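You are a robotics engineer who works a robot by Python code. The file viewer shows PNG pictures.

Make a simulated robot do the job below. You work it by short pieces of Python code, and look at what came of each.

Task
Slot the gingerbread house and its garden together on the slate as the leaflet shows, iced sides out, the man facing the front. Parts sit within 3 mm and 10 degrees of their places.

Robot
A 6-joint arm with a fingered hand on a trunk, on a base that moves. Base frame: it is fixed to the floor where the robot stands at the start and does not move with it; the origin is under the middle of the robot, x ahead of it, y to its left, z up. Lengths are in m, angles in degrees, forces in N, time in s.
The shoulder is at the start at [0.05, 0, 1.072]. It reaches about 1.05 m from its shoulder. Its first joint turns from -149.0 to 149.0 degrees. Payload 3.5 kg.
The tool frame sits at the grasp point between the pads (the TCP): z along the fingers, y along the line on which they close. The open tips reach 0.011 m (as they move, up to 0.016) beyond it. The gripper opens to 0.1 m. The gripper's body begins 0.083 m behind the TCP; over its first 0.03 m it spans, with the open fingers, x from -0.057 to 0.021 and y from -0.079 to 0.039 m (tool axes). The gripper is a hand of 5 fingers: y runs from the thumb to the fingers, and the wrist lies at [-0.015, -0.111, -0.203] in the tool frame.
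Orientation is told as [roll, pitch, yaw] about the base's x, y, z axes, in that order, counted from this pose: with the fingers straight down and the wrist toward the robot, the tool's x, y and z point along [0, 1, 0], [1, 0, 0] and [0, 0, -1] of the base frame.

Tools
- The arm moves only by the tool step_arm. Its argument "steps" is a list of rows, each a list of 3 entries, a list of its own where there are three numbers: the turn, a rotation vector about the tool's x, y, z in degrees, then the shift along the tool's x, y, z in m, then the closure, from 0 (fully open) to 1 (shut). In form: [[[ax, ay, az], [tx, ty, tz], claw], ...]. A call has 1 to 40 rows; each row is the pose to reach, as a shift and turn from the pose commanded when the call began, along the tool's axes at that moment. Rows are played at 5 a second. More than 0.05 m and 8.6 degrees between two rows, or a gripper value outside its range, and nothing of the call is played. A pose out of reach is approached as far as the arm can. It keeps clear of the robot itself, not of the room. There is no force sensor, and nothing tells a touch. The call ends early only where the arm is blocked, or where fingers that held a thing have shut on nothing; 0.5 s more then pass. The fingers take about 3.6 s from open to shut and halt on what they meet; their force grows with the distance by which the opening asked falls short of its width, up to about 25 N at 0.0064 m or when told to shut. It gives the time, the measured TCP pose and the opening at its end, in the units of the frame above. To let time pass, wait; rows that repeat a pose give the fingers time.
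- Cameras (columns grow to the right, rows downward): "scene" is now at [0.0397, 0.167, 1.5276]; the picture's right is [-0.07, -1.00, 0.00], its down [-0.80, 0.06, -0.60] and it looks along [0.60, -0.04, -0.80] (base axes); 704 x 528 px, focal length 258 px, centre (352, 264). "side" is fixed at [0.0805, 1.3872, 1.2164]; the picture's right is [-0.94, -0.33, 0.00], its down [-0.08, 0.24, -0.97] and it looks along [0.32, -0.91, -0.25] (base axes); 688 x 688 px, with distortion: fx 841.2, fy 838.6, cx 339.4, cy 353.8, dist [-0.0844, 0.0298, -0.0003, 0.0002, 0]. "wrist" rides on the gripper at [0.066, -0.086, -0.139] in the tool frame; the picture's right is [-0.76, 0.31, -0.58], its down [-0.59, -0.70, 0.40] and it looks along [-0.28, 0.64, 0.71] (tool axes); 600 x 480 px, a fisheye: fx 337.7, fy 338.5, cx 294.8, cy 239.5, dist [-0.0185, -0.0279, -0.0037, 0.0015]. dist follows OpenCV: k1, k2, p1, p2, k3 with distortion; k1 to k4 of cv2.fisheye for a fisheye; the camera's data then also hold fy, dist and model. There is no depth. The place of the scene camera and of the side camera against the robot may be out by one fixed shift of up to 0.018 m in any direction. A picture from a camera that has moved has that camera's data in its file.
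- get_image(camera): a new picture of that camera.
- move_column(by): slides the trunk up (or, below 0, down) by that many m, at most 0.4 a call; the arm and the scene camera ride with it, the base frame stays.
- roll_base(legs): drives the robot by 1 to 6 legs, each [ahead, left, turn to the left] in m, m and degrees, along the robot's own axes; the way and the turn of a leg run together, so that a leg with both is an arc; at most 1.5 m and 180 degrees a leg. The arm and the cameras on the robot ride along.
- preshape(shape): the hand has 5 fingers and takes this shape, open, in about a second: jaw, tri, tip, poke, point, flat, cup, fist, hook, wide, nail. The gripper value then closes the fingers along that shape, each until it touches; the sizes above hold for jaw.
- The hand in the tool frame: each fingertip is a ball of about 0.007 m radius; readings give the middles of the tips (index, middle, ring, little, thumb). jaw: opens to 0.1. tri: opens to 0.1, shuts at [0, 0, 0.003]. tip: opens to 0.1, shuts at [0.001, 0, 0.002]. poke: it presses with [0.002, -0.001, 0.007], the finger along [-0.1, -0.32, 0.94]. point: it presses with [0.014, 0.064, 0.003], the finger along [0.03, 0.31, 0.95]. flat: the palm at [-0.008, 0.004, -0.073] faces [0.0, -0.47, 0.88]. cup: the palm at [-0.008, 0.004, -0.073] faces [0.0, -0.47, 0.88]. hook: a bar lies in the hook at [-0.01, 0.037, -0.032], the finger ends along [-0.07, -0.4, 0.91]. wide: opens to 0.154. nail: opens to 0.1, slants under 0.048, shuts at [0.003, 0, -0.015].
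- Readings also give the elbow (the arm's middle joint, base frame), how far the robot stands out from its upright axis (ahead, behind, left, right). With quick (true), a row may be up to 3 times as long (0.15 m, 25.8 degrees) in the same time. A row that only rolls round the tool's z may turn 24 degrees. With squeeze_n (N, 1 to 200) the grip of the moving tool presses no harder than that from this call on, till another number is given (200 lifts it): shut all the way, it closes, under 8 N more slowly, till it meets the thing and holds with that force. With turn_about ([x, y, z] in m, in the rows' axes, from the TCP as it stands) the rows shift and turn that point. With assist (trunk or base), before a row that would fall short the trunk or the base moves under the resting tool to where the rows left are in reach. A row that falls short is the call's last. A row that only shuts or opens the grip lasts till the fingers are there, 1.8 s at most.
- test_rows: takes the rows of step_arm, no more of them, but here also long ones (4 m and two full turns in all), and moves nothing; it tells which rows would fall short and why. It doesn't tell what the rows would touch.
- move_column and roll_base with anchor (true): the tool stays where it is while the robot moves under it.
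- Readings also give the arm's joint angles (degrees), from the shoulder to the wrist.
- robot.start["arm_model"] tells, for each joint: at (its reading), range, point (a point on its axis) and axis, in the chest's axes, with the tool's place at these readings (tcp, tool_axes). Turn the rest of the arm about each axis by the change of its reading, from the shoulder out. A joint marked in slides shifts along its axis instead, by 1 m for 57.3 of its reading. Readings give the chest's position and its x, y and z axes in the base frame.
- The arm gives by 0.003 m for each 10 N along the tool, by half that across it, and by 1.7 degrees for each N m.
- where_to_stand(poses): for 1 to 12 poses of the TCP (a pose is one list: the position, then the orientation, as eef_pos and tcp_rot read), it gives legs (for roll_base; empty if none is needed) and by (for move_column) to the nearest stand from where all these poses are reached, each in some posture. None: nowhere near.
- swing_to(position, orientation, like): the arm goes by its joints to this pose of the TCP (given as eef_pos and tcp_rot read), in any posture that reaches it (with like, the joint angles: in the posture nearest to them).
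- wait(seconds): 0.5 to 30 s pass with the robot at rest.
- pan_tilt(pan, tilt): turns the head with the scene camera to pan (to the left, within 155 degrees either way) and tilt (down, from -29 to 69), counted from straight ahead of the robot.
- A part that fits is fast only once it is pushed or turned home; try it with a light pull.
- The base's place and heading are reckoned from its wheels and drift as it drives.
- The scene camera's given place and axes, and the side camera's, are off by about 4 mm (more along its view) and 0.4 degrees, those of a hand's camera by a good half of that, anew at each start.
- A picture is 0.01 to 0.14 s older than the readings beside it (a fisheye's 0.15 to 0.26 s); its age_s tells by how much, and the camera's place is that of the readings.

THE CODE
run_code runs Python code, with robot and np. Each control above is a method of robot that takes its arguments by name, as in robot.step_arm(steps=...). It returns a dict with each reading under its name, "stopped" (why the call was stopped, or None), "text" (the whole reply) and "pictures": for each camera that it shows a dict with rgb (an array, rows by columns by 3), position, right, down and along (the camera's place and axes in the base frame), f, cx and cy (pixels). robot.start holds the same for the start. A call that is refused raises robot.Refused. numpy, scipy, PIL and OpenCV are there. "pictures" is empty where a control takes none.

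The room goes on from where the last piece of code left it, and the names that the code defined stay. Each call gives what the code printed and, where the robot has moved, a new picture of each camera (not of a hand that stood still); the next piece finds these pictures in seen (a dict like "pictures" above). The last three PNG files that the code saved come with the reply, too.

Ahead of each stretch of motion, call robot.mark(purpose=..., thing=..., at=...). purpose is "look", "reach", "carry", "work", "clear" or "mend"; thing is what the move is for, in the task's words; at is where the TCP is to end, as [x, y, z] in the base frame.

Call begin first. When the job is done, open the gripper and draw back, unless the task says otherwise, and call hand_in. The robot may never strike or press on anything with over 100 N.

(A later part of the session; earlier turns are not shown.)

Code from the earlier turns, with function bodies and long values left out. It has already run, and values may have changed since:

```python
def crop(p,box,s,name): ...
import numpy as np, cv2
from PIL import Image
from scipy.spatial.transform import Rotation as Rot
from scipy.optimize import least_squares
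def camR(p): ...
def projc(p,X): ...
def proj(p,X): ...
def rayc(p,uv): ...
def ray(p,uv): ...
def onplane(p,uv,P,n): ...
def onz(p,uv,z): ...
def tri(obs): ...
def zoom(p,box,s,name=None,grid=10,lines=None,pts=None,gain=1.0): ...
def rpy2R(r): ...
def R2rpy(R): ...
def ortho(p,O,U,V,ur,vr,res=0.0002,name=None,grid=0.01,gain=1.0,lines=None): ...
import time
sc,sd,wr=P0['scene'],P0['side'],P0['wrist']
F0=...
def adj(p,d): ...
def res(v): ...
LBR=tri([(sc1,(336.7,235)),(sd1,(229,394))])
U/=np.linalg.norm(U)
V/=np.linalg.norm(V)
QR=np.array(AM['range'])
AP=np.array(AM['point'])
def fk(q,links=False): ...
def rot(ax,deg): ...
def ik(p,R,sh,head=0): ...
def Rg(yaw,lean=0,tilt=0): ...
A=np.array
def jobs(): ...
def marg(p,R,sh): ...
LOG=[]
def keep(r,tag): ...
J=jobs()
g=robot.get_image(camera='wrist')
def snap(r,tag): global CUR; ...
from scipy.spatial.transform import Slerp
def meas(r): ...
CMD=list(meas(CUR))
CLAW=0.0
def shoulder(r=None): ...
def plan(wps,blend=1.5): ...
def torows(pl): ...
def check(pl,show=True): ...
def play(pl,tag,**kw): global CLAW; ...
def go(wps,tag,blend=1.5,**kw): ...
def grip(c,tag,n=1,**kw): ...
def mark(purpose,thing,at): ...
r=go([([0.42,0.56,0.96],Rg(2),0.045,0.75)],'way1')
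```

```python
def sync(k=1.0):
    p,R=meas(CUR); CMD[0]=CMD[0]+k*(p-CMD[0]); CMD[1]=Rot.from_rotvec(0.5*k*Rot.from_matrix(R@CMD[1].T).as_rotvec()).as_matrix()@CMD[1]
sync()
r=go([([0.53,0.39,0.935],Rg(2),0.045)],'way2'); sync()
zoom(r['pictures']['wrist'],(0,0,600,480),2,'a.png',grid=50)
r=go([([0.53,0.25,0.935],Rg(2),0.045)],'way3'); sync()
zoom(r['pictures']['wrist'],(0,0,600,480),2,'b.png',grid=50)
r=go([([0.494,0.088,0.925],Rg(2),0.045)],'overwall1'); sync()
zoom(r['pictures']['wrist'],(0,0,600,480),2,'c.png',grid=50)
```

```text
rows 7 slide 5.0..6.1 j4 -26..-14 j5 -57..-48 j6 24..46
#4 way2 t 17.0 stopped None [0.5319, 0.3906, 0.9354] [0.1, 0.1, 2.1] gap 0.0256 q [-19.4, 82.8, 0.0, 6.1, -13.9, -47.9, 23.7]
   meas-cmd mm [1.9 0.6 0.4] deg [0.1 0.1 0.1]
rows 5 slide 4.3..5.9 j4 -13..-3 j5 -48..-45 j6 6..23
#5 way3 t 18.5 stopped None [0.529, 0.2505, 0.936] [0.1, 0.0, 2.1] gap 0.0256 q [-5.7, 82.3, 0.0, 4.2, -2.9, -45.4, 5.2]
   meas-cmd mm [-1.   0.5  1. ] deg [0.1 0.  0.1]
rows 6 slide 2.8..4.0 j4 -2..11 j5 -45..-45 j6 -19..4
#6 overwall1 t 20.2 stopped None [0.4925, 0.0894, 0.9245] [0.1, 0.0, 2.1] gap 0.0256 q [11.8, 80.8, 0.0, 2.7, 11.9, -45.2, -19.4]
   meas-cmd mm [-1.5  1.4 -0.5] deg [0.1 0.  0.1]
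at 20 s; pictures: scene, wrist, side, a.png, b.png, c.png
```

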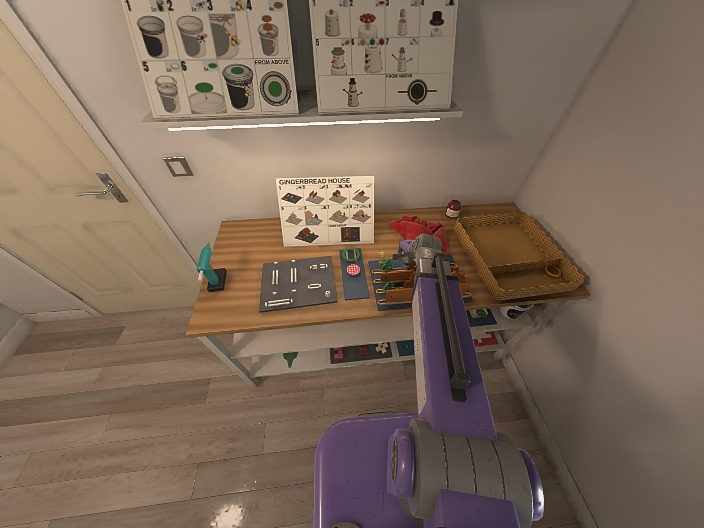

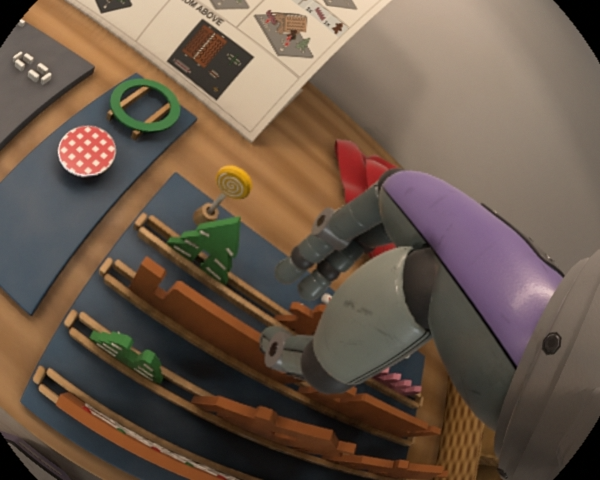

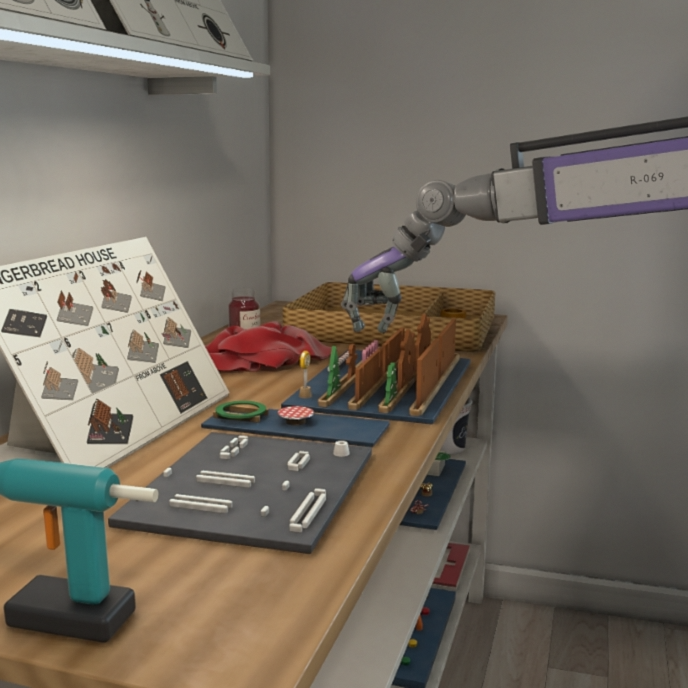

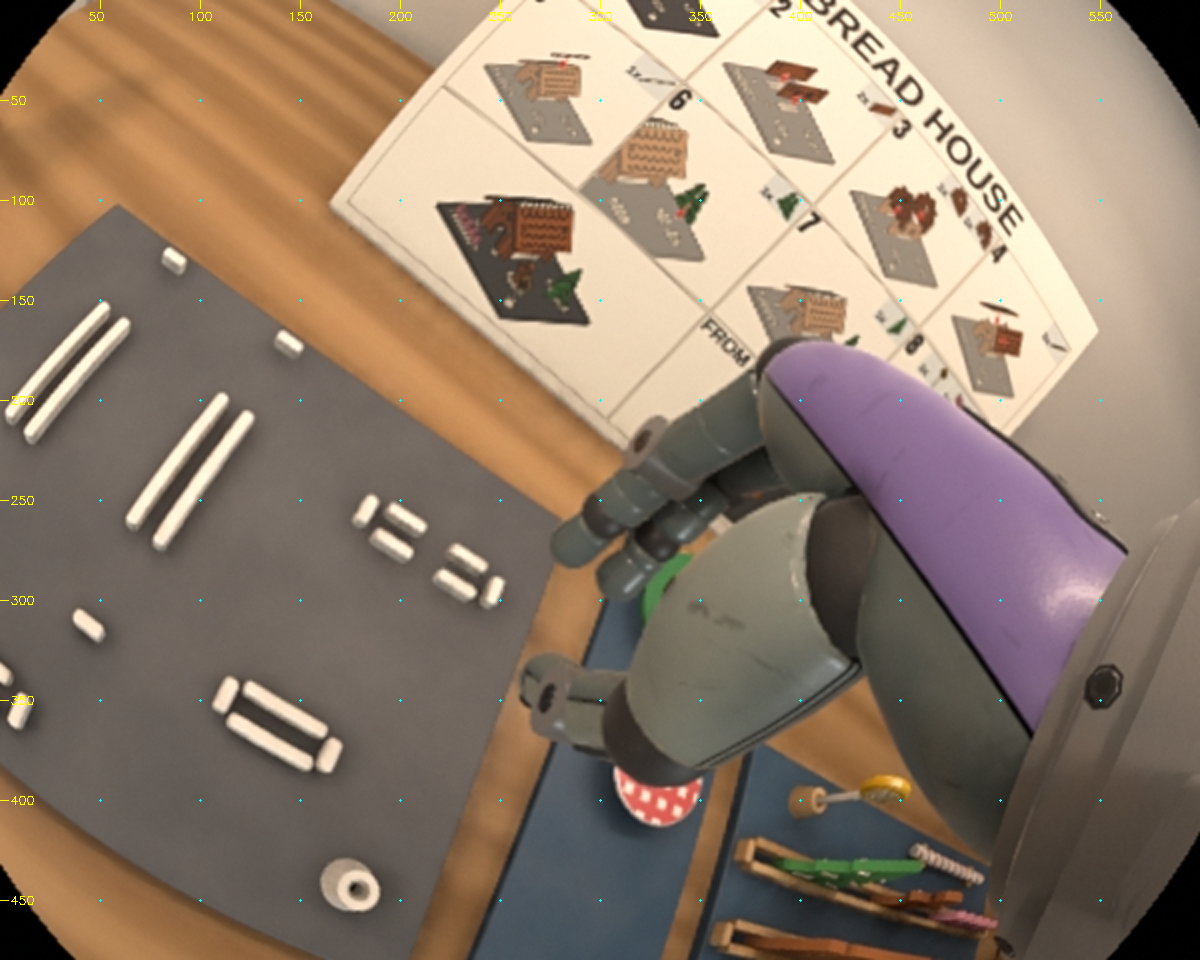

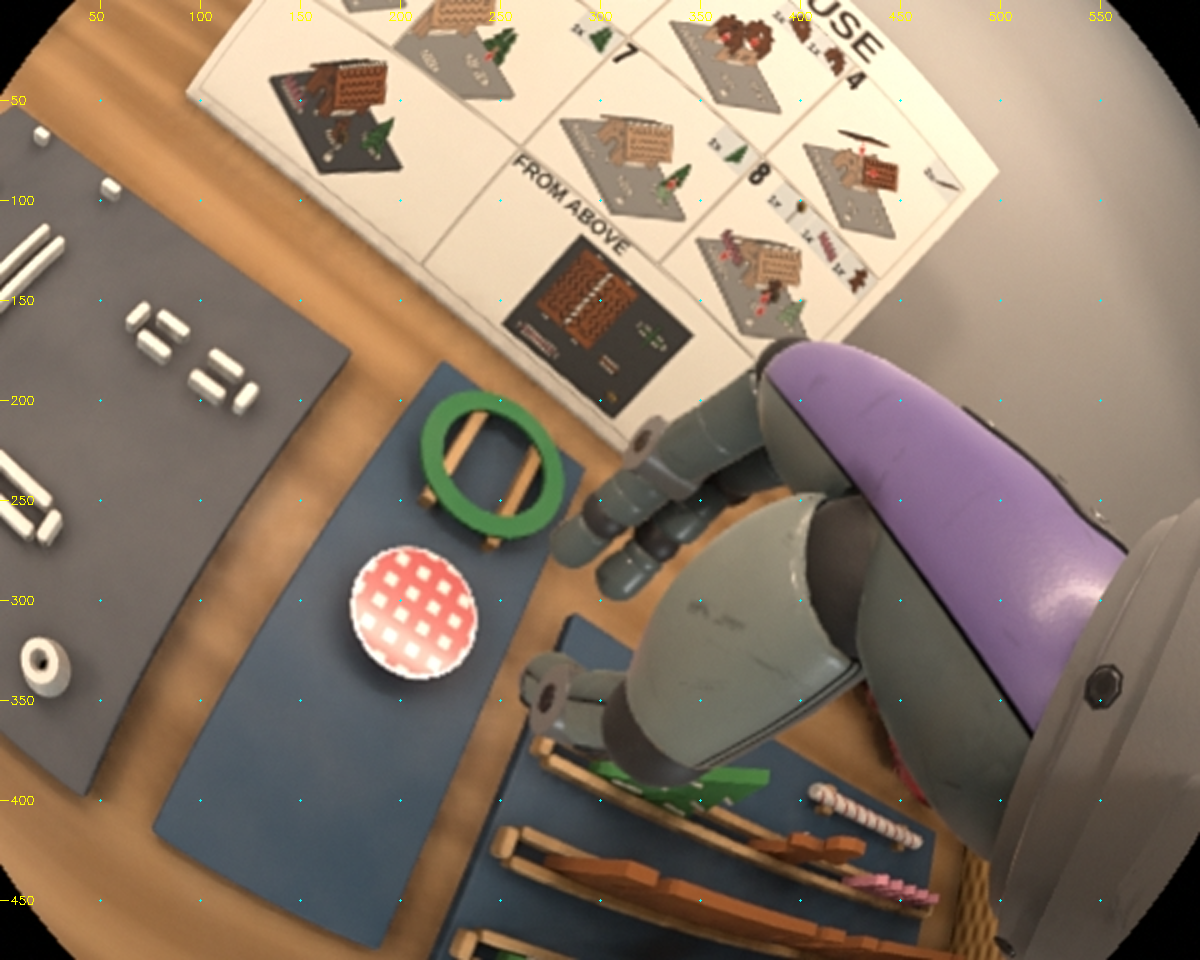

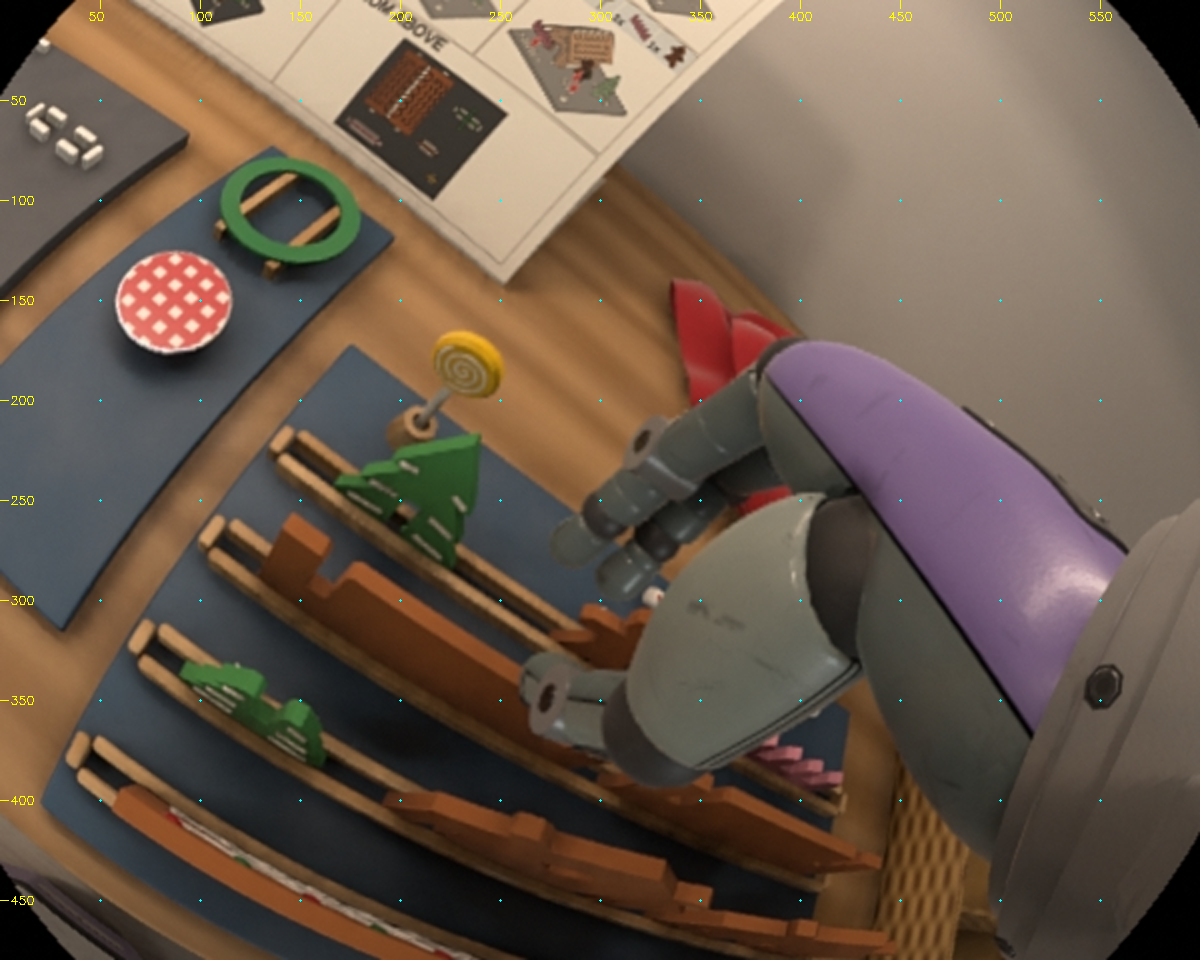

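```python
W=lambda i:LOG[i]['pictures']['wrist']
SO=A([0.516,0.4977,0.8205]);SR=rot('z',5.1)
a=ortho(W(3),SO,-SR[:,1],SR[:,0],(-0.16,0.16),(-0.13,0.13),0.00025,'a.png')
a=ortho(W(4),SO,-SR[:,1],SR[:,0],(-0.16,0.16),(-0.13,0.13),0.00025,'b.png')
a=ortho(W(5),LBR[0],U,V,(-0.42,0.0),(0,0.27),0.0003,'c.png',grid=0)
for i in (3,4,5,6):
    p,R=meas(LOG[i]); print(R.T@(W(i)['position']-p),(R.T@camR(W(i))).T.ravel())
print(LOG[6]['pictures']['side']['position'])
```

```text
[ 0.0669 -0.0858 -0.1379] [-0.7553  0.3093 -0.5779 -0.5917 -0.701   0.3982 -0.2819  0.6426  0.7124]
[ 0.0658 -0.0852 -0.1395] [-0.7583  0.3057 -0.5758 -0.5875 -0.7032  0.4005 -0.2825  0.642   0.7128]
[ 0.0662 -0.0863 -0.1379] [-0.7582  0.306  -0.5757 -0.5872 -0.7043  0.399  -0.2833  0.6406  0.7137]
[ 0.0666 -0.0851 -0.1395] [-0.7582  0.307  -0.5752 -0.5877 -0.704   0.3988 -0.2825  0.6404  0.7142]
[0.0805 1.3871 1.2164]
at 20 s; pictures: a.png, b.png, c.png
```

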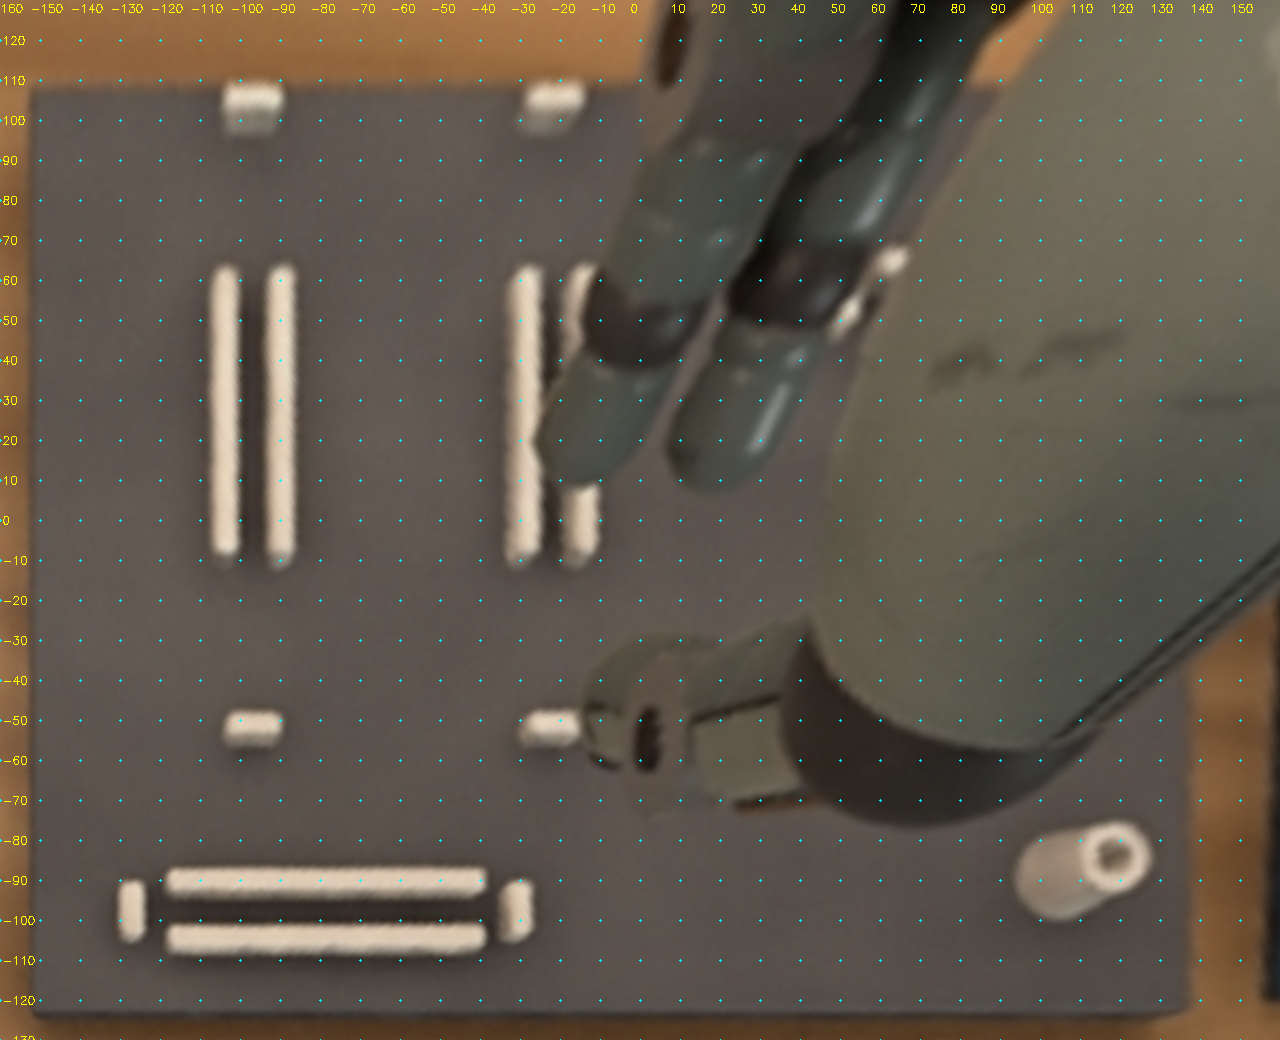

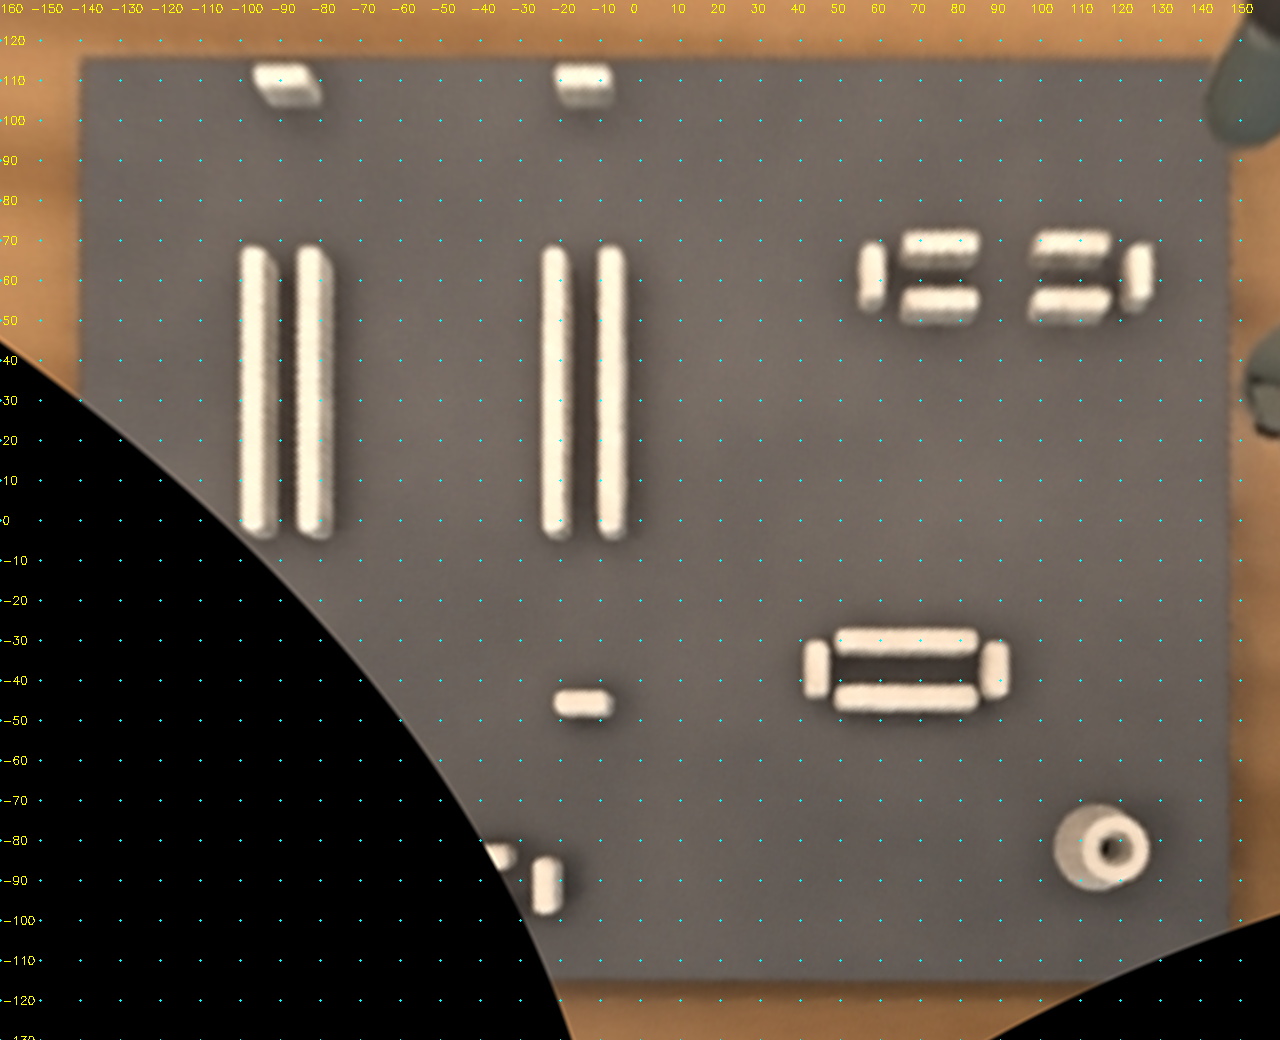

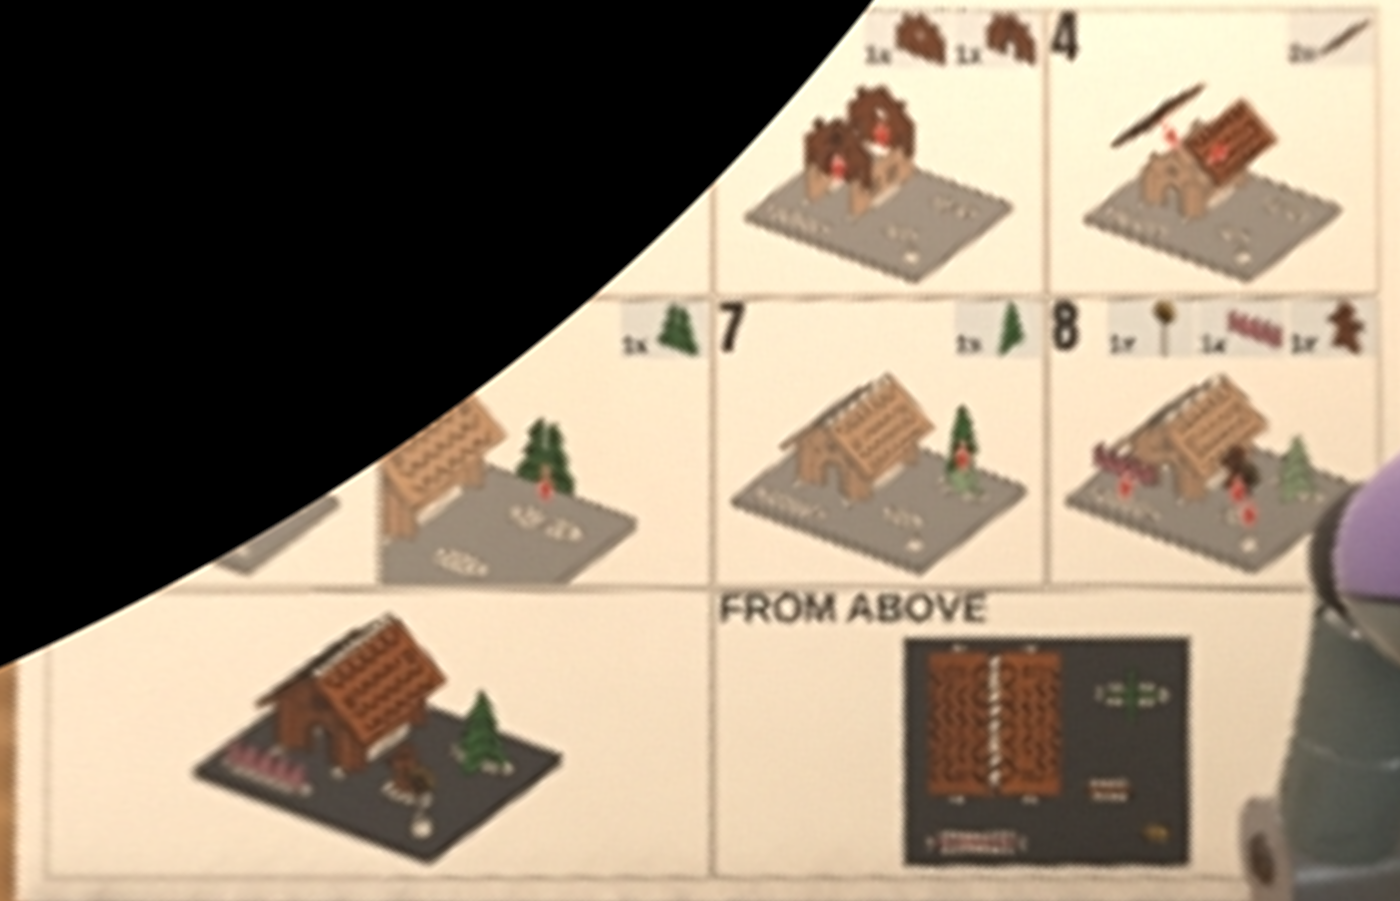

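```python
g=[robot.get_image(camera='wrist') for i in range(3)]
print(g[0]['text'],g[0]['taken'])
for p in [W(6),seen['wrist']]+[x['pictures']['wrist'] for x in g]:
    f=lambda p:cv2.cvtColor(p['rgb'][50:400,20:260],cv2.COLOR_RGB2GRAY).astype(np.float32)
    print(p['position'],p['along'],p['age_s'],cv2.phaseCorrelate(f(p),f(seen['wrist'])),np.std(f(p)-f(seen['wrist'])))
def sl(u,v): return SO-SR[:,1]*u/1000+SR[:,0]*v/1000
for a,b in [((-96.8,105.5),(-90,111)),((-21.3,105.7),(-14.3,111)),((-30.5,-97),(-23.5,-91)),((118.5,-84.3),(119,-82))]:
    print(tri([(W(3),proj(W(3),sl(*a))[0]),(W(4),proj(W(4),sl(*b))[0])]))
print(tri([(W(4),(178.7,444.3)),(W(5),(21.2,331))]))
print(tri([(W(6),(93.7,67.5)),(W(5),(175.3,176.3))]))
```

```text
taken 
[0.405  0.1526 1.0641] [ 0.6503 -0.2576 -0.7147] 0.243 ((-0.0021715962022028634, -0.02077069558700373), 1.0016237663339687) 1.073249
[0.405  0.1526 1.0641] [ 0.6503 -0.2576 -0.7147] 0.243 ((-2.842170943040401e-14, -2.842170943040401e-14), 1.000000000002951) 0.0
[0.405  0.1526 1.0641] [ 0.6503 -0.2576 -0.7147] 0.243 ((0.009221517180165506, 0.005780199716411971), 1.0034941500204582) 1.4247296
[0.405  0.1526 1.0641] [ 0.6503 -0.2576 -0.7147] 0.243 ((0.012464875355505, -0.011187860614171541), 1.0008138940952442) 1.2148547
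[0.405  0.1526 1.0641] [ 0.6503 -0.2576 -0.7147] 0.243 ((-0.000454202178772789, -0.008396782724815921), 1.002855269908905) 3.6171
(array([0.6256, 0.6031, 0.809 ]), array([ 0.3035, -0.8916, -0.2022,  0.7343]))
(array([0.6329, 0.5246, 0.8088]), array([ 0.2486, -0.8138, -0.1692,  0.6163]))
(array([0.4215, 0.5156, 0.8083]), array([-0.0627, -1.2567, -0.204 ,  1.007 ]))
(array([0.4444, 0.3708, 0.818 ]), array([-0.3005, -0.9385,  0.0701,  0.6663]))
(array([0.4429, 0.3733, 0.8229]), array([-1.2499,  2.2678,  1.8585, -1.776 ]))
(array([0.6388, 0.3568, 0.8171]), array([ 0.772 , -0.5239, -0.6427,  0.5018]))
at 20 s; pictures: none, as the robot has not moved
```

```python
fitsrc=r'''
from scipy.ndimage import map_coordinates
from matplotlib.path import Path as MPath
'''
try: exec(fitsrc); print('mpl ok')
except Exception as e: print(e)
fitsrc=r'''
from scipy.ndimage import map_coordinates
A=np.array
def rv(v): return cv2.Rodrigues(A(v,float))[0]
class Prism:
    """loops: outer first (anticlockwise), then holes (clockwise), in m; R columns u,v,n"""
    def __init__(s,loops,h,o,R,w=1.0,smooth=False):
        s.loops=[A(l,float) for l in loops];s.h=h;s.o=A(o,float);s.R=R;s.w=w;s.smooth=smooth
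        s.P=np.vstack(s.loops);s.N=len(s.P)
    @property
    def nxt(s):
        o=0;r=[]
        for l in s.loops: r+=list(o+(np.arange(len(l))+1)%len(l));o+=len(l)
        return A(r)
    def verts(s):
        B=s.P@s.R[:,:2].T+s.o; n=s.R[:,2]*s.h
        return np.vstack([B+n,B-n])
    def edges(s):
        nx=s.nxt;N=s.N;d=s.P[nx]-s.P;d/=np.linalg.norm(d,axis=1)[:,None]+1e-12
        sn=np.stack([d[:,1],-d[:,0]],1)@s.R[:,:2].T;n=s.R[:,2];E=[]
        for i in range(N):
            E.append((i,nx[i],n,sn[i],1));E.append((N+i,N+nx[i],-n,sn[i],1))
            E.append((nx[i],N+nx[i],sn[i],sn[nx[i]],0 if s.smooth or sn[i]@sn[nx[i]]>0.85 else 1))
        return E
    def inside2(s,q):
        a=s.P[None];b=s.P[s.nxt][None];x=q[:,0:1];y=q[:,1:2]
        c=((a[...,1]>y)!=(b[...,1]>y))&(x<(b[...,0]-a[...,0])*(y-a[...,1])/(b[...,1]-a[...,1]+1e-15)+a[...,0])
        return c.sum(1)%2==1
    def sdf(s,X):
        L=(np.atleast_2d(X)-s.o)@s.R;q=L[:,:2];a=s.P[None];e=(s.P[s.nxt]-s.P)[None];w=q[:,None]-a
        t=np.clip((w*e).sum(2)/((e*e).sum(2)+1e-18),0,1);d=np.linalg.norm(w-e*t[...,None],axis=2).min(1)*np.where(s.inside2(q),-1,1)
        z=np.abs(L[:,2])-s.h
        return np.minimum(np.maximum(d,z),0)+np.hypot(np.maximum(d,0),np.maximum(z,0))
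    def blocks(s,X,C):
        d=C-X;D=np.linalg.norm(d,axis=1);d=d/D[:,None];L=(X-s.o)@s.R;d=d@s.R;dz=np.where(abs(d[:,2])<1e-9,1e-9,d[:,2])
        t1=(s.h-L[:,2])/dz;t2=(-s.h-L[:,2])/dz;ta=np.maximum(np.minimum(t1,t2),2e-4);tb=np.minimum(np.maximum(t1,t2),D)
        p=L[:,:2]+d[:,:2]*ta[:,None];q=L[:,:2]+d[:,:2]*tb[:,None]
        ok=(tb>ta)&np.all(np.maximum(p,q)>s.P.min(0),1)&np.all(np.minimum(p,q)<s.P.max(0),1);out=np.zeros(len(X),bool)
        if not ok.any(): return out
        p=p[ok];q=q[ok];a=s.P[None];e=(s.P[s.nxt]-s.P)[None];r=(q-p)[:,None];w=a-p[:,None]
        cr=lambda u,v:u[...,0]*v[...,1]-u[...,1]*v[...,0]
        den=cr(r,e);den=np.where(abs(den)<1e-18,1e-18,den);t=cr(w,e)/den;u=cr(w,r)/den
        out[ok]=((t>0)&(t<1)&(u>0)&(u<1)).any(1)|s.inside2((p+q)/2);return out
def samples(pr,cam,occl=None,step=2.5,crease=False,only=None,end=1.8):
    """visible edge samples: index a, index b, t, weight, edge id"""
    C=cam['position'];ia=[];ib=[];tt=[];ww=[];off=0;Vs=[]
    for nm,P in pr.items():
        V=P.verts();Vs.append(V)
        if P.w>0 and (only is None or nm.split(':')[0] in only):
          uv=proj(cam,V)
          for a,b,n1,n2,sharp in P.edges():
            e=C-(V[a]+V[b])/2;e/=np.linalg.norm(e);f1=n1@e;f2=n2@e
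            if f1<=0 and f2<=0: continue
            sil=f1*f2<0
            if not sil and not(crease and sharp): continue
            Lp=min(np.linalg.norm(uv[a]-uv[b]),1500)
            en=0.3 if P.smooth else end
            if Lp<2*en: continue
            n=int((Lp-2*en)/step)+1;t=0.5+(np.arange(n)-(n-1)/2)*step/Lp
            ia+=[off+a]*n;ib+=[off+b]*n;tt+=list(t);ww+=[P.w*(1 if sil else crease)]*n
        off+=len(V)
    V=np.vstack(Vs);ia=A(ia,int);ib=A(ib,int);tt=A(tt);ww=A(ww)
    X=V[ia]*(1-tt[:,None])+V[ib]*tt[:,None];uv=proj(cam,X);H,Wd=cam['rgb'].shape[:2]
    dd=X-C;ok=(uv[:,0]>5)&(uv[:,0]<Wd-6)&(uv[:,1]>5)&(uv[:,1]<H-6)&(dd@cam['along']/np.linalg.norm(dd,axis=1)>(0.53 if cam.get('model')=='fisheye' else 0.5))
    if occl is not None and ok.any(): ok[ok]=~occl(X[ok],uv[ok])
    for P in pr.values():
        if ok.any(): ok[ok]=~P.blocks(X[ok],C)
    ia,ib,tt,ww,X,uv=ia[ok],ib[ok],tt[ok],ww[ok],X[ok],uv[ok]
    d=proj(cam,X+(V[ib]-V[ia])*1e-3)-uv;d/=np.linalg.norm(d,axis=1)[:,None]
    return dict(ia=ia,ib=ib,t=tt[:,None],w=ww,uv=uv,n=np.stack([d[:,1],-d[:,0]],1),X=X)
_lab={}
def labim(rgb):
    if id(rgb) not in _lab:
        L=cv2.cvtColor(rgb.astype(np.float32)/255,cv2.COLOR_RGB2Lab);_lab[id(rgb)]=(rgb,cv2.GaussianBlur(L,(0,0),0.6))
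    return _lab[id(rgb)][1]
def search(S,cam,rng):
    L=labim(cam['rgb']);s=np.arange(-rng-0.75,rng+0.76,0.25)
    if len(S['uv'])==0: S['m']=S['uv'];S['q']=S['w'];return S
    pts=(S['uv'][:,None]+S['n'][:,None]*s[None,:,None]).astype(np.float32)
    I=cv2.remap(L,pts[...,0],pts[...,1],cv2.INTER_CUBIC,borderMode=cv2.BORDER_REPLICATE)
    g=np.linalg.norm(I[:,4:]-I[:,:-4],axis=2);s=s[2:-2]
    pk=(g[:,1:-1]>=g[:,:-2])&(g[:,1:-1]>g[:,2:]);sc_=np.where(pk,g[:,1:-1]*np.exp(-0.5*(s[1:-1]/(0.7*rng))**2),0)
    k=sc_.argmax(1)+1;r=np.arange(len(k));a,b,c=g[r,k-1],g[r,k],g[r,k+1]
    off=s[k]+0.25*np.clip(0.5*(a-c)/(a-2*b+c-1e-9),-1,1)
    S['m']=S['uv']+S['n']*off[:,None];S['q']=S['w']*np.clip((b-1.2)/4,0,1)*(sc_.max(1)>0);return S
def fit(P,free,views,model,camf,occf,rngs=(4,2.5,1.5),only=None,crease=False,extra=None,verbose=True,prior=None,sig=0.6):
    """free: name -> prior sigma (about prior[name], else the value at the start)"""
    names=list(free);sg=A([free[k] for k in names],float);x0=A([(prior or {}).get(k,P.get(k,0.)) for k in names],float)
    for k in names: P.setdefault(k,0.)
    class Spy(dict):
        def __getitem__(s,k): s.used.add(k);return dict.__getitem__(s,k)
        def get(s,k,d=None): s.used.add(k);return dict.get(s,k,d)
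    verts=lambda v:np.vstack([p.verts() for p in model(P,v).values()])
    dep={}
    for v in views:
        a=Spy(P);a.used=set();model(a,v);b=Spy(P);b.used=set();camf(b,v);dep[v]=(a.used,b.used)
    for rng in rngs:
        SS={}
        for v in views:
            c=camf(P,v);SS[v]=search(samples(model(P,v),c,occf(P,v),only=only,crease=crease),c,rng)
        for it in range(3):
            Hh=np.diag(1/sg**2);x=A([P[k] for k in names]);gr=(x-x0)/sg**2;st={}
            for v in views:
                S=SS[v]
                if len(S['uv'])==0: continue
                f=lambda V,c:((proj(c,V[S['ia']]*(1-S['t'])+V[S['ib']]*S['t'])-S['m'])*S['n']).sum(1)
                V=verts(v);c=camf(P,v);r=f(V,c);Jm=np.zeros((len(r),len(names)))
                for j,k in enumerate(names):
                    m_,c_=k in dep[v][0],k in dep[v][1]
                    if m_ or c_:
                        o=P[k];P[k]=o+1e-3;Jm[:,j]=(f(verts(v) if m_ else V,camf(P,v) if c_ else c)-r)/1e-3;P[k]=o
                w=S['q']/(1+(r/(0.3*rng))**2)/sig**2
                Hh+=Jm.T@(Jm*w[:,None]);gr+=Jm.T@(w*r);g=S['q']>0.1;st[v]=(int(g.sum()),round(float(np.median(abs(r[g]))),2) if g.any() else None)
            if extra:
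                r=extra(P);Jm=np.zeros((len(r),len(names)))
                for j,k in enumerate(names):
                    o=P[k];P[k]=o+1e-3;Jm[:,j]=(extra(P)-r)/1e-3;P[k]=o
                Hh+=Jm.T@Jm;gr+=Jm.T@r
            x=x-np.linalg.solve(Hh,gr)
            for k,val in zip(names,x): P[k]=float(val)
    sd_=dict(zip(names,np.sqrt(np.diag(np.linalg.inv(Hh)))))
    if verbose:
        print(st)
        if verbose!='s': print('  '.join('%s=%.2f(%.2f)'%(k,P[k],sd_[k]) for k in names))
    return sd_
def overlay(P,v,model,camf,occf,name=None,box=None,s=None,only=None,gain=1.0,grid=0,pad=15):
    c=camf(P,v);S=samples(model(P,v),c,occf(P,v),step=1.5,crease=0.5,only=only,end=0.2)
    H,Wd=c['rgb'].shape[:2]
    if box is None: box=(max(0,int(S['uv'][:,0].min())-pad),max(0,int(S['uv'][:,1].min())-pad),min(Wd,int(S['uv'][:,0].max())+pad),min(H,int(S['uv'][:,1].max())+pad))
    s=s or max(2,min(10,int(min(1400/(box[2]-box[0]),1100/(box[3]-box[1])))))
    im=zoom(c,box,s,grid=grid,gain=gain)
    for q in (S['uv']-box[:2]+0.5)*s-0.5: cv2.circle(im,tuple(int(round(t*16)) for t in q),12,(0,255,255),-1,cv2.LINE_AA,4)
    if name: Image.fromarray(im).save(name)
    return im
'''
open('fit.py','w').write(fitsrc); exec(fitsrc)
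# parameters in mm and degrees
D6=['x','y','z','rx','ry','rz']
def d6(P,k): return A([P.get(k+'.'+a,0.) for a in D6[:3]])/1000,rv(np.radians([P.get(k+'.'+a,0.) for a in D6[3:]]))
def f6(k,st,sr): return {k+'.'+a:(st if i<3 else sr) for i,a in enumerate(D6)}
def setcam(p,pos,R):
    q=dict(p);q['position']=pos;q['right'],q['down'],q['along']=R.T;return q
def stand(i): return LOG[i].get('stand',0 if i<2 else 1)
def standT(P,s):
    t,R=d6(P,'st%d'%s);c=A([0.5,0.4,0.8]);return c+t-R@c,R     # world = R @ reading + t
def camf(P,v):
    k,i=v;p=LOG[i]['pictures'][k]
    if k=='side':
        t,R=d6(P,'side');return setcam(p,sd['position']+t,R@camR(sd))
    ts,Rs=standT(P,stand(i));Rc=camR(p)
    t,R=d6(P,'he' if k=='wrist' else 'scene');tn,Rn=d6(P,'n%s%d'%(k[0],i))
    return setcam(p,Rs@(p['position']+Rc@t+tn)+ts,Rs@Rn@Rc@R)
HM=np.zeros((480,600),np.uint8)
cv2.fillPoly(HM,[A([(272,270),(288,245),(318,205),(375,178),(388,163),(430,168),(500,208),(565,265),(600,245),(600,480),(490,480),(490,432),(450,400),(425,352),(360,392),(325,397),(298,380),(262,368),(255,335),(272,300)],np.int32)],1)
SM=np.zeros((688,688),np.uint8);cv2.fillPoly(SM,[A([(0,455),(112,462),(122,482),(161,486),(161,504),(120,503),(108,515),(112,580),(138,588),(138,645),(0,645)],np.int32)],1)
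def occf(P,v):
    M=HM if v[0]=='wrist' else SM
    return lambda X,uv:M[np.round(uv[:,1]).astype(int),np.round(uv[:,0]).astype(int)]>0
rect=lambda u0,u1,v0,v1:A([(u0,v0),(u1,v0),(u1,v1),(u0,v1)])/1000
def slateT(P):
    R=rot('z',P['S.yaw']-90)@rv(np.radians([P.get('S.rx',0),P.get('S.ry',0),0]));return A([P['S.x'],P['S.y'],P['S.z']])/1000,R   # u right, v back, n up
RU=A([[0,1,0],[0,0,1],[1,0,0.]]).T; RV=A([[1,0,0],[0,0,1],[0,-1,0.]]).T
def slate(P):
    o,R=slateT(P);pr={};w=P['rw']/2;h=P['rh'];b=1.3;g=P['rg']/2
    pr['S:base']=Prism([rect(-P['S.w']/2,P['S.w']/2,-P['S.d']/2,P['S.d']/2)],P['S.t']/2000,o-R[:,2]*P['S.t']/2000,R)
    sec=[A([(-w,0),(w,0),(w,h-b),(w-b,h),(-w+b,h),(-w,h-b)])/1000];Ra={'u':R@RU,'v':R@RV}
    def rail(u,v,L,ax): pr['S:%d'%len(pr)]=Prism(sec,L/2000,o+R@A([u,v,0])/1000,Ra[ax])
    for s in(-1,1):
        for t in(-1,1):
            rail(P['H.u']+s*P['H.w']/2+t*g,P['H.v'],P['H.l'],'v');rail(P['H.u']+s*P['H.w']/2,P['H.v']+t*P['H.s']/2,P['sl'],'u')
            rail(P['T.u']+s*P['T.o'],P['T.v']+t*g,P['T.l'],'u')
        for k in 'TMF': rail(P[k+'.u']+s*P[k+'.s']/2,P[k+'.v'],P['sl'],'v')
        for k in 'MF': rail(P[k+'.u'],P[k+'.v']+s*g,P[k+'.l'],'u')
    return pr
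c0=sl(0,0)*1000
P={'S.x':c0[0],'S.y':c0[1],'S.z':806,'S.yaw':5.1,'S.w':300,'S.d':240,'S.t':8,'rw':6,'rh':8,'rg':14.3,'sl':14.3,'H.u':-57,'H.v':32,'H.w':77,'H.l':73,'H.s':160,
'T.u':90,'T.v':62,'T.o':17,'T.l':19,'T.s':68,'M.u':65,'M.v':-38,'M.s':45.5,'M.l':36,'F.u':-75,'F.v':-94,'F.s':98,'F.l':81}
model=lambda P,v:slate(P)
def sp(P,u,v,n=0): o,R=slateT(P);return o+R@A([u,v,n])/1000
# hand-picked points for the first alignment
def named(P): return {'FL':sp(P,-150,-120),'BL':sp(P,-150,120),'BR':sp(P,150,120),'FR':sp(P,150,-120),
 'stopFL':sp(P,P['H.u']-P['H.w']/2,P['H.v']-P['H.s']/2,7),'stopFR':sp(P,P['H.u']+P['H.w']/2,P['H.v']-P['H.s']/2,7),'stopBL':sp(P,P['H.u']-P['H.w']/2,P['H.v']+P['H.s']/2,7),'stopBR':sp(P,P['H.u']+P['H.w']/2,P['H.v']+P['H.s']/2,7),
 'hole':sp(P,P['L.u'],P['L.v'],P['L.h']),**{k+e:sp(P,P[k+'.u']+s*P[k+'.s']/2,P[k+'.v'],7) for k in 'TMF' for e,s in(('l',-1),('r',1))}}
P.update({'L.u':113,'L.v':-85,'L.h':16})
o3=lambda u,v:proj(W(3),sl(u,v))[0];o4=lambda u,v:proj(W(4),sl(u,v))[0]
OB=[(('side',0),k,v[1]) for k,v in F0.items() if v[1]]+[(('wrist',0),k,v[2]) for k,v in F0.items() if v[2]]
OB+=[(('wrist',3),k,o3(*v)) for k,v in {'FL':(-152,-123),'BL':(-152.5,108),'FR':(137,-122),'stopBL':(-96.8,105.5),'stopBR':(-21.3,105.7),'stopFL':(-96.7,-51),'Fl':(-127,-97.3),'Fr':(-30.5,-97),'hole':(118.5,-84.3)}.items()]
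OB+=[(('wrist',4),k,o4(*v)) for k,v in {'BL':(-140,116),'stopBL':(-90,111),'stopBR':(-14.3,111),'stopFR':(-14.3,-45.6),'Fr':(-23.5,-91),'Tl':(58,62.5),'Tr':(125,62.5),'Ml':(44.2,-37.2),'Mr':(88.8,-37.2),'hole':(119,-82)}.items()]
OB+=[(('wrist',5),k,v) for k,v in {'BR':(175.3,176.3),'FR':(42.5,398),'hole':(21.2,331),'stopBR':(55,93),'stopBL':(20.5,66.5),'Tl':(68.5,157.5),'Tr':(122.5,198),'Mr':(24,263)}.items()]
def ptsolve(free):
    names=list(free);x0=A([P.get(k,0.) for k in names]);sg=A([free[k] for k in names]);Q=dict(P)
    def f(x):
        Q.update(zip(names,x));N=named(Q);cs={v:camf(Q,v) for v in set(o[0] for o in OB)}
        return np.r_[(x-x0)/sg,np.concatenate([(proj(cs[v],N[k])[0]-uv)/0.5 for v,k,uv in OB])]
    o=least_squares(f,x0);f(o.x);print(o.cost,{k:round(v,2) for k,v in zip(names,o.x)});return Q
fr={k:20 for k in ['S.x','S.y','S.z','S.yaw','H.u','H.v','H.w','H.s','L.u','L.v','L.h']+[a+b for a in 'TMF' for b in('.u','.v','.s')]}
fr.update(f6('side',12,0.5));fr.update(f6('he',2,0.3));fr.update({'st0.x':5,'st0.y':5,'st0.rz':0.5})
for i in (0,3,4,5): fr.update(f6('nw%d'%i,1,0.15))
P=ptsolve(fr)
```

```text
No module named 'matplotlib'
21.316425819263625 {'S.x': np.float64(516.08), 'S.y': np.float64(497.99), 'S.z': np.float64(808.28), 'S.yaw': np.float64(5.1), 'H.u': np.float64(-55.2), 'H.v': np.float64(30.77), 'H.w': np.float64(76.58), 'H.s': np.float64(158.47), 'L.u': np.float64(116.1), 'L.v': np.float64(-85.26), 'L.h': np.float64(15.39), 'T.u': np.float64(90.28), 'T.v': np.float64(60.56), 'T.s': np.float64(67.71), 'M.u': np.float64(65.08), 'M.v': np.float64(-40.15), 'M.s': np.float64(45.09), 'F.u': np.float64(-75.49), 'F.v': np.float64(-95.19), 'F.s': np.float64(98.01), 'side.x': np.float64(5.69), 'side.y': np.float64(1.74), 'side.z': np.float64(9.86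), 'side.rx': np.float64(-0.06), 'side.ry': np.float64(0.2), 'side.rz': np.float64(0.08), 'he.x': np.float64(-0.2), 'he.y': np.float64(0.29), 'he.z': np.float64(0.13), 'he.rx': np.float64(-0.03), 'he.ry': np.float64(-0.07), 'he.rz': np.float64(0.07), 'st0.x': np.float64(-0.53), 'st0.y': np.float64(1.79), 'st0.rz': np.float64(0.19), 'nw0.x': np.float64(-0.02), 'nw0.y': np.float64(0.07), 'nw0.z': np.float64(0.55), 'nw0.rx': np.float64(0.02), 'nw0.ry': np.float64(-0.09), 'nw0.rz': np.float64(0.02), 'nw3.x': np.float64(1.3), 'nw3.y': np.float64(-1.69), 'nw3.z': np.float64(-0.99), 'nw3.rx': np.float64(-0.09), 'nw3.ry': np.float64(-0.05), 'nw3.rz': np.float64(-0.09), 'nw4.x': np.float64(-1.96), 'nw4.y': np.float64(0.94), 'nw4.z': np.float64(-0.65), 'nw4.rx': np.float64(0.1), 'nw4.ry': np.float64(0.28), 'nw4.rz': np.float64(0.1), 'nw5.x': np.float64(0.64), 'nw5.y': np.float64(0.67), 'nw5.z': np.float64(1.02), 'nw5.rx': np.float64(-0.02), 'nw5.ry': np.float64(-0.13), 'nw5.rz': np.float64(-0.04)}
at 20 s; pictures: none, as the robot has not moved
```

```python
def snap(r,tag,settle=1.2):
    global CUR
    time.sleep(settle)
    r=dict(r); pics={}
    for c in ('wrist','side','scene'):
        pics[c]=robot.get_image(camera=c)['pictures'][c]
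    r['pictures']=pics; r['tag']=tag; r['stand']=STAND; LOG.append(r); CUR=r
    print('#%d'%(len(LOG)-1),tag,'t',r['clock'],'stopped',r['stopped'],r['eef_pos'],r['tcp_rot'],'gap',r['finger_gap'],'q',r['joint angles'])
    return r
STAND=1
SLP={k:5 for k in ['S.x','S.y','S.z','S.yaw','S.w','S.d','S.t','rw','rh','rg','sl','H.u','H.v','H.w','H.s','H.l','T.o']+[a+b for a in 'TMF' for b in('.u','.v','.s','.l')]}
fr=dict(SLP);fr.update(f6('side',12,0.5));fr.update(f6('he',2,0.3));fr.update({'st0.x':5,'st0.y':5,'st0.rz':0.5})
for i in (0,2,3,4,5,6): fr.update(f6('nw%d'%i,*((2,0.2) if i in(3,4,5) else (0.4,0.07))))
zero=lambda fr:{k:0. for k in fr if k[:2] in('nw','ns','he','si','st','sc')}
views=[('side',2)]+[('wrist',i) for i in (0,2,3,4,5,6)]
fit(P,fr,views,model,camf,occf,prior=zero(fr),rngs=(3,2,1.5))
overlay(P,('wrist',4),model,camf,occf,'a.png');overlay(P,('side',2),model,camf,occf,'b.png')
zoom(W(6),(10,150,330,480),4,'c.png')
```

```text
{('side', 2): (518, 0.17), ('wrist', 0): (340, 0.16), ('wrist', 2): (86, 0.16), ('wrist', 3): (576, 0.2), ('wrist', 4): (737, 0.18), ('wrist', 5): (375, 0.14), ('wrist', 6): (104, 0.26)}
S.x=516.88(1.94)  S.y=499.23(1.98)  S.z=809.36(1.96)  S.yaw=5.04(0.12)  S.w=301.12(0.54)  S.d=239.52(0.45)  S.t=11.56(0.17)  rw=5.60(0.06)  rh=8.06(0.12)  rg=14.25(0.05)  sl=12.74(0.22)  H.u=-54.78(0.12)  H.v=30.59(0.11)  H.w=76.34(0.15)  H.s=158.19(0.35)  H.l=71.12(0.42)  T.o=16.65(0.16)  T.u=90.51(0.19)  T.v=60.67(0.14)  T.s=67.28(0.26)  T.l=17.33(0.32)  M.u=65.89(0.17)  M.v=-39.59(0.14)  M.s=45.35(0.23)  M.l=35.58(0.35)  F.u=-74.99(0.19)  F.v=-95.08(0.21)  F.s=98.24(0.29)  F.l=80.06(0.57)  side.x=5.49(2.98)  side.y=2.96(2.72)  side.z=11.19(2.36)  side.rx=-0.01(0.05)  side.ry=0.18(0.05)  side.rz=0.10(0.13)  he.x=-0.13(1.84)  he.y=0.55(1.84)  he.z=0.28(1.84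)  he.rx=0.17(0.08)  he.ry=0.09(0.09)  he.rz=0.11(0.10)  st0.x=-1.82(1.10)  st0.y=3.95(0.95)  st0.rz=0.14(0.13)  nw0.x=-0.01(0.40)  nw0.y=0.03(0.40)  nw0.z=0.14(0.38)  nw0.rx=0.00(0.07)  nw0.ry=-0.05(0.06)  nw0.rz=0.01(0.07)  nw2.x=-0.00(0.40)  nw2.y=-0.09(0.39)  nw2.z=0.02(0.39)  nw2.rx=-0.02(0.07)  nw2.ry=-0.01(0.06)  nw2.rz=-0.02(0.06)  nw3.x=2.61(0.89)  nw3.y=-0.06(0.92)  nw3.z=-0.61(0.79)  nw3.rx=-0.08(0.11)  nw3.ry=0.23(0.10)  nw3.rz=-0.24(0.09)  nw4.x=-1.79(0.74)  nw4.y=1.23(0.85)  nw4.z=-0.77(0.76)  nw4.rx=0.21(0.10)  nw4.ry=0.30(0.10)  nw4.rz=0.18(0.09)  nw5.x=1.08(0.82)  nw5.y=1.58(0.84)  nw5.z=-1.76(0.81)  nw5.rx=0.11(0.10)  nw5.ry=-0.14(0.12)  nw5.rz=0.01(0.09)  nw6.x=-0.07(0.39)  nw6.y=-0.06(0.39)  nw6.z=-0.05(0.39)  nw6.rx=-0.02(0.07)  nw6.ry=-0.00(0.06)  nw6.rz=0.02(0.07)
at 20 s; pictures: a.png, b.png, c.png
```

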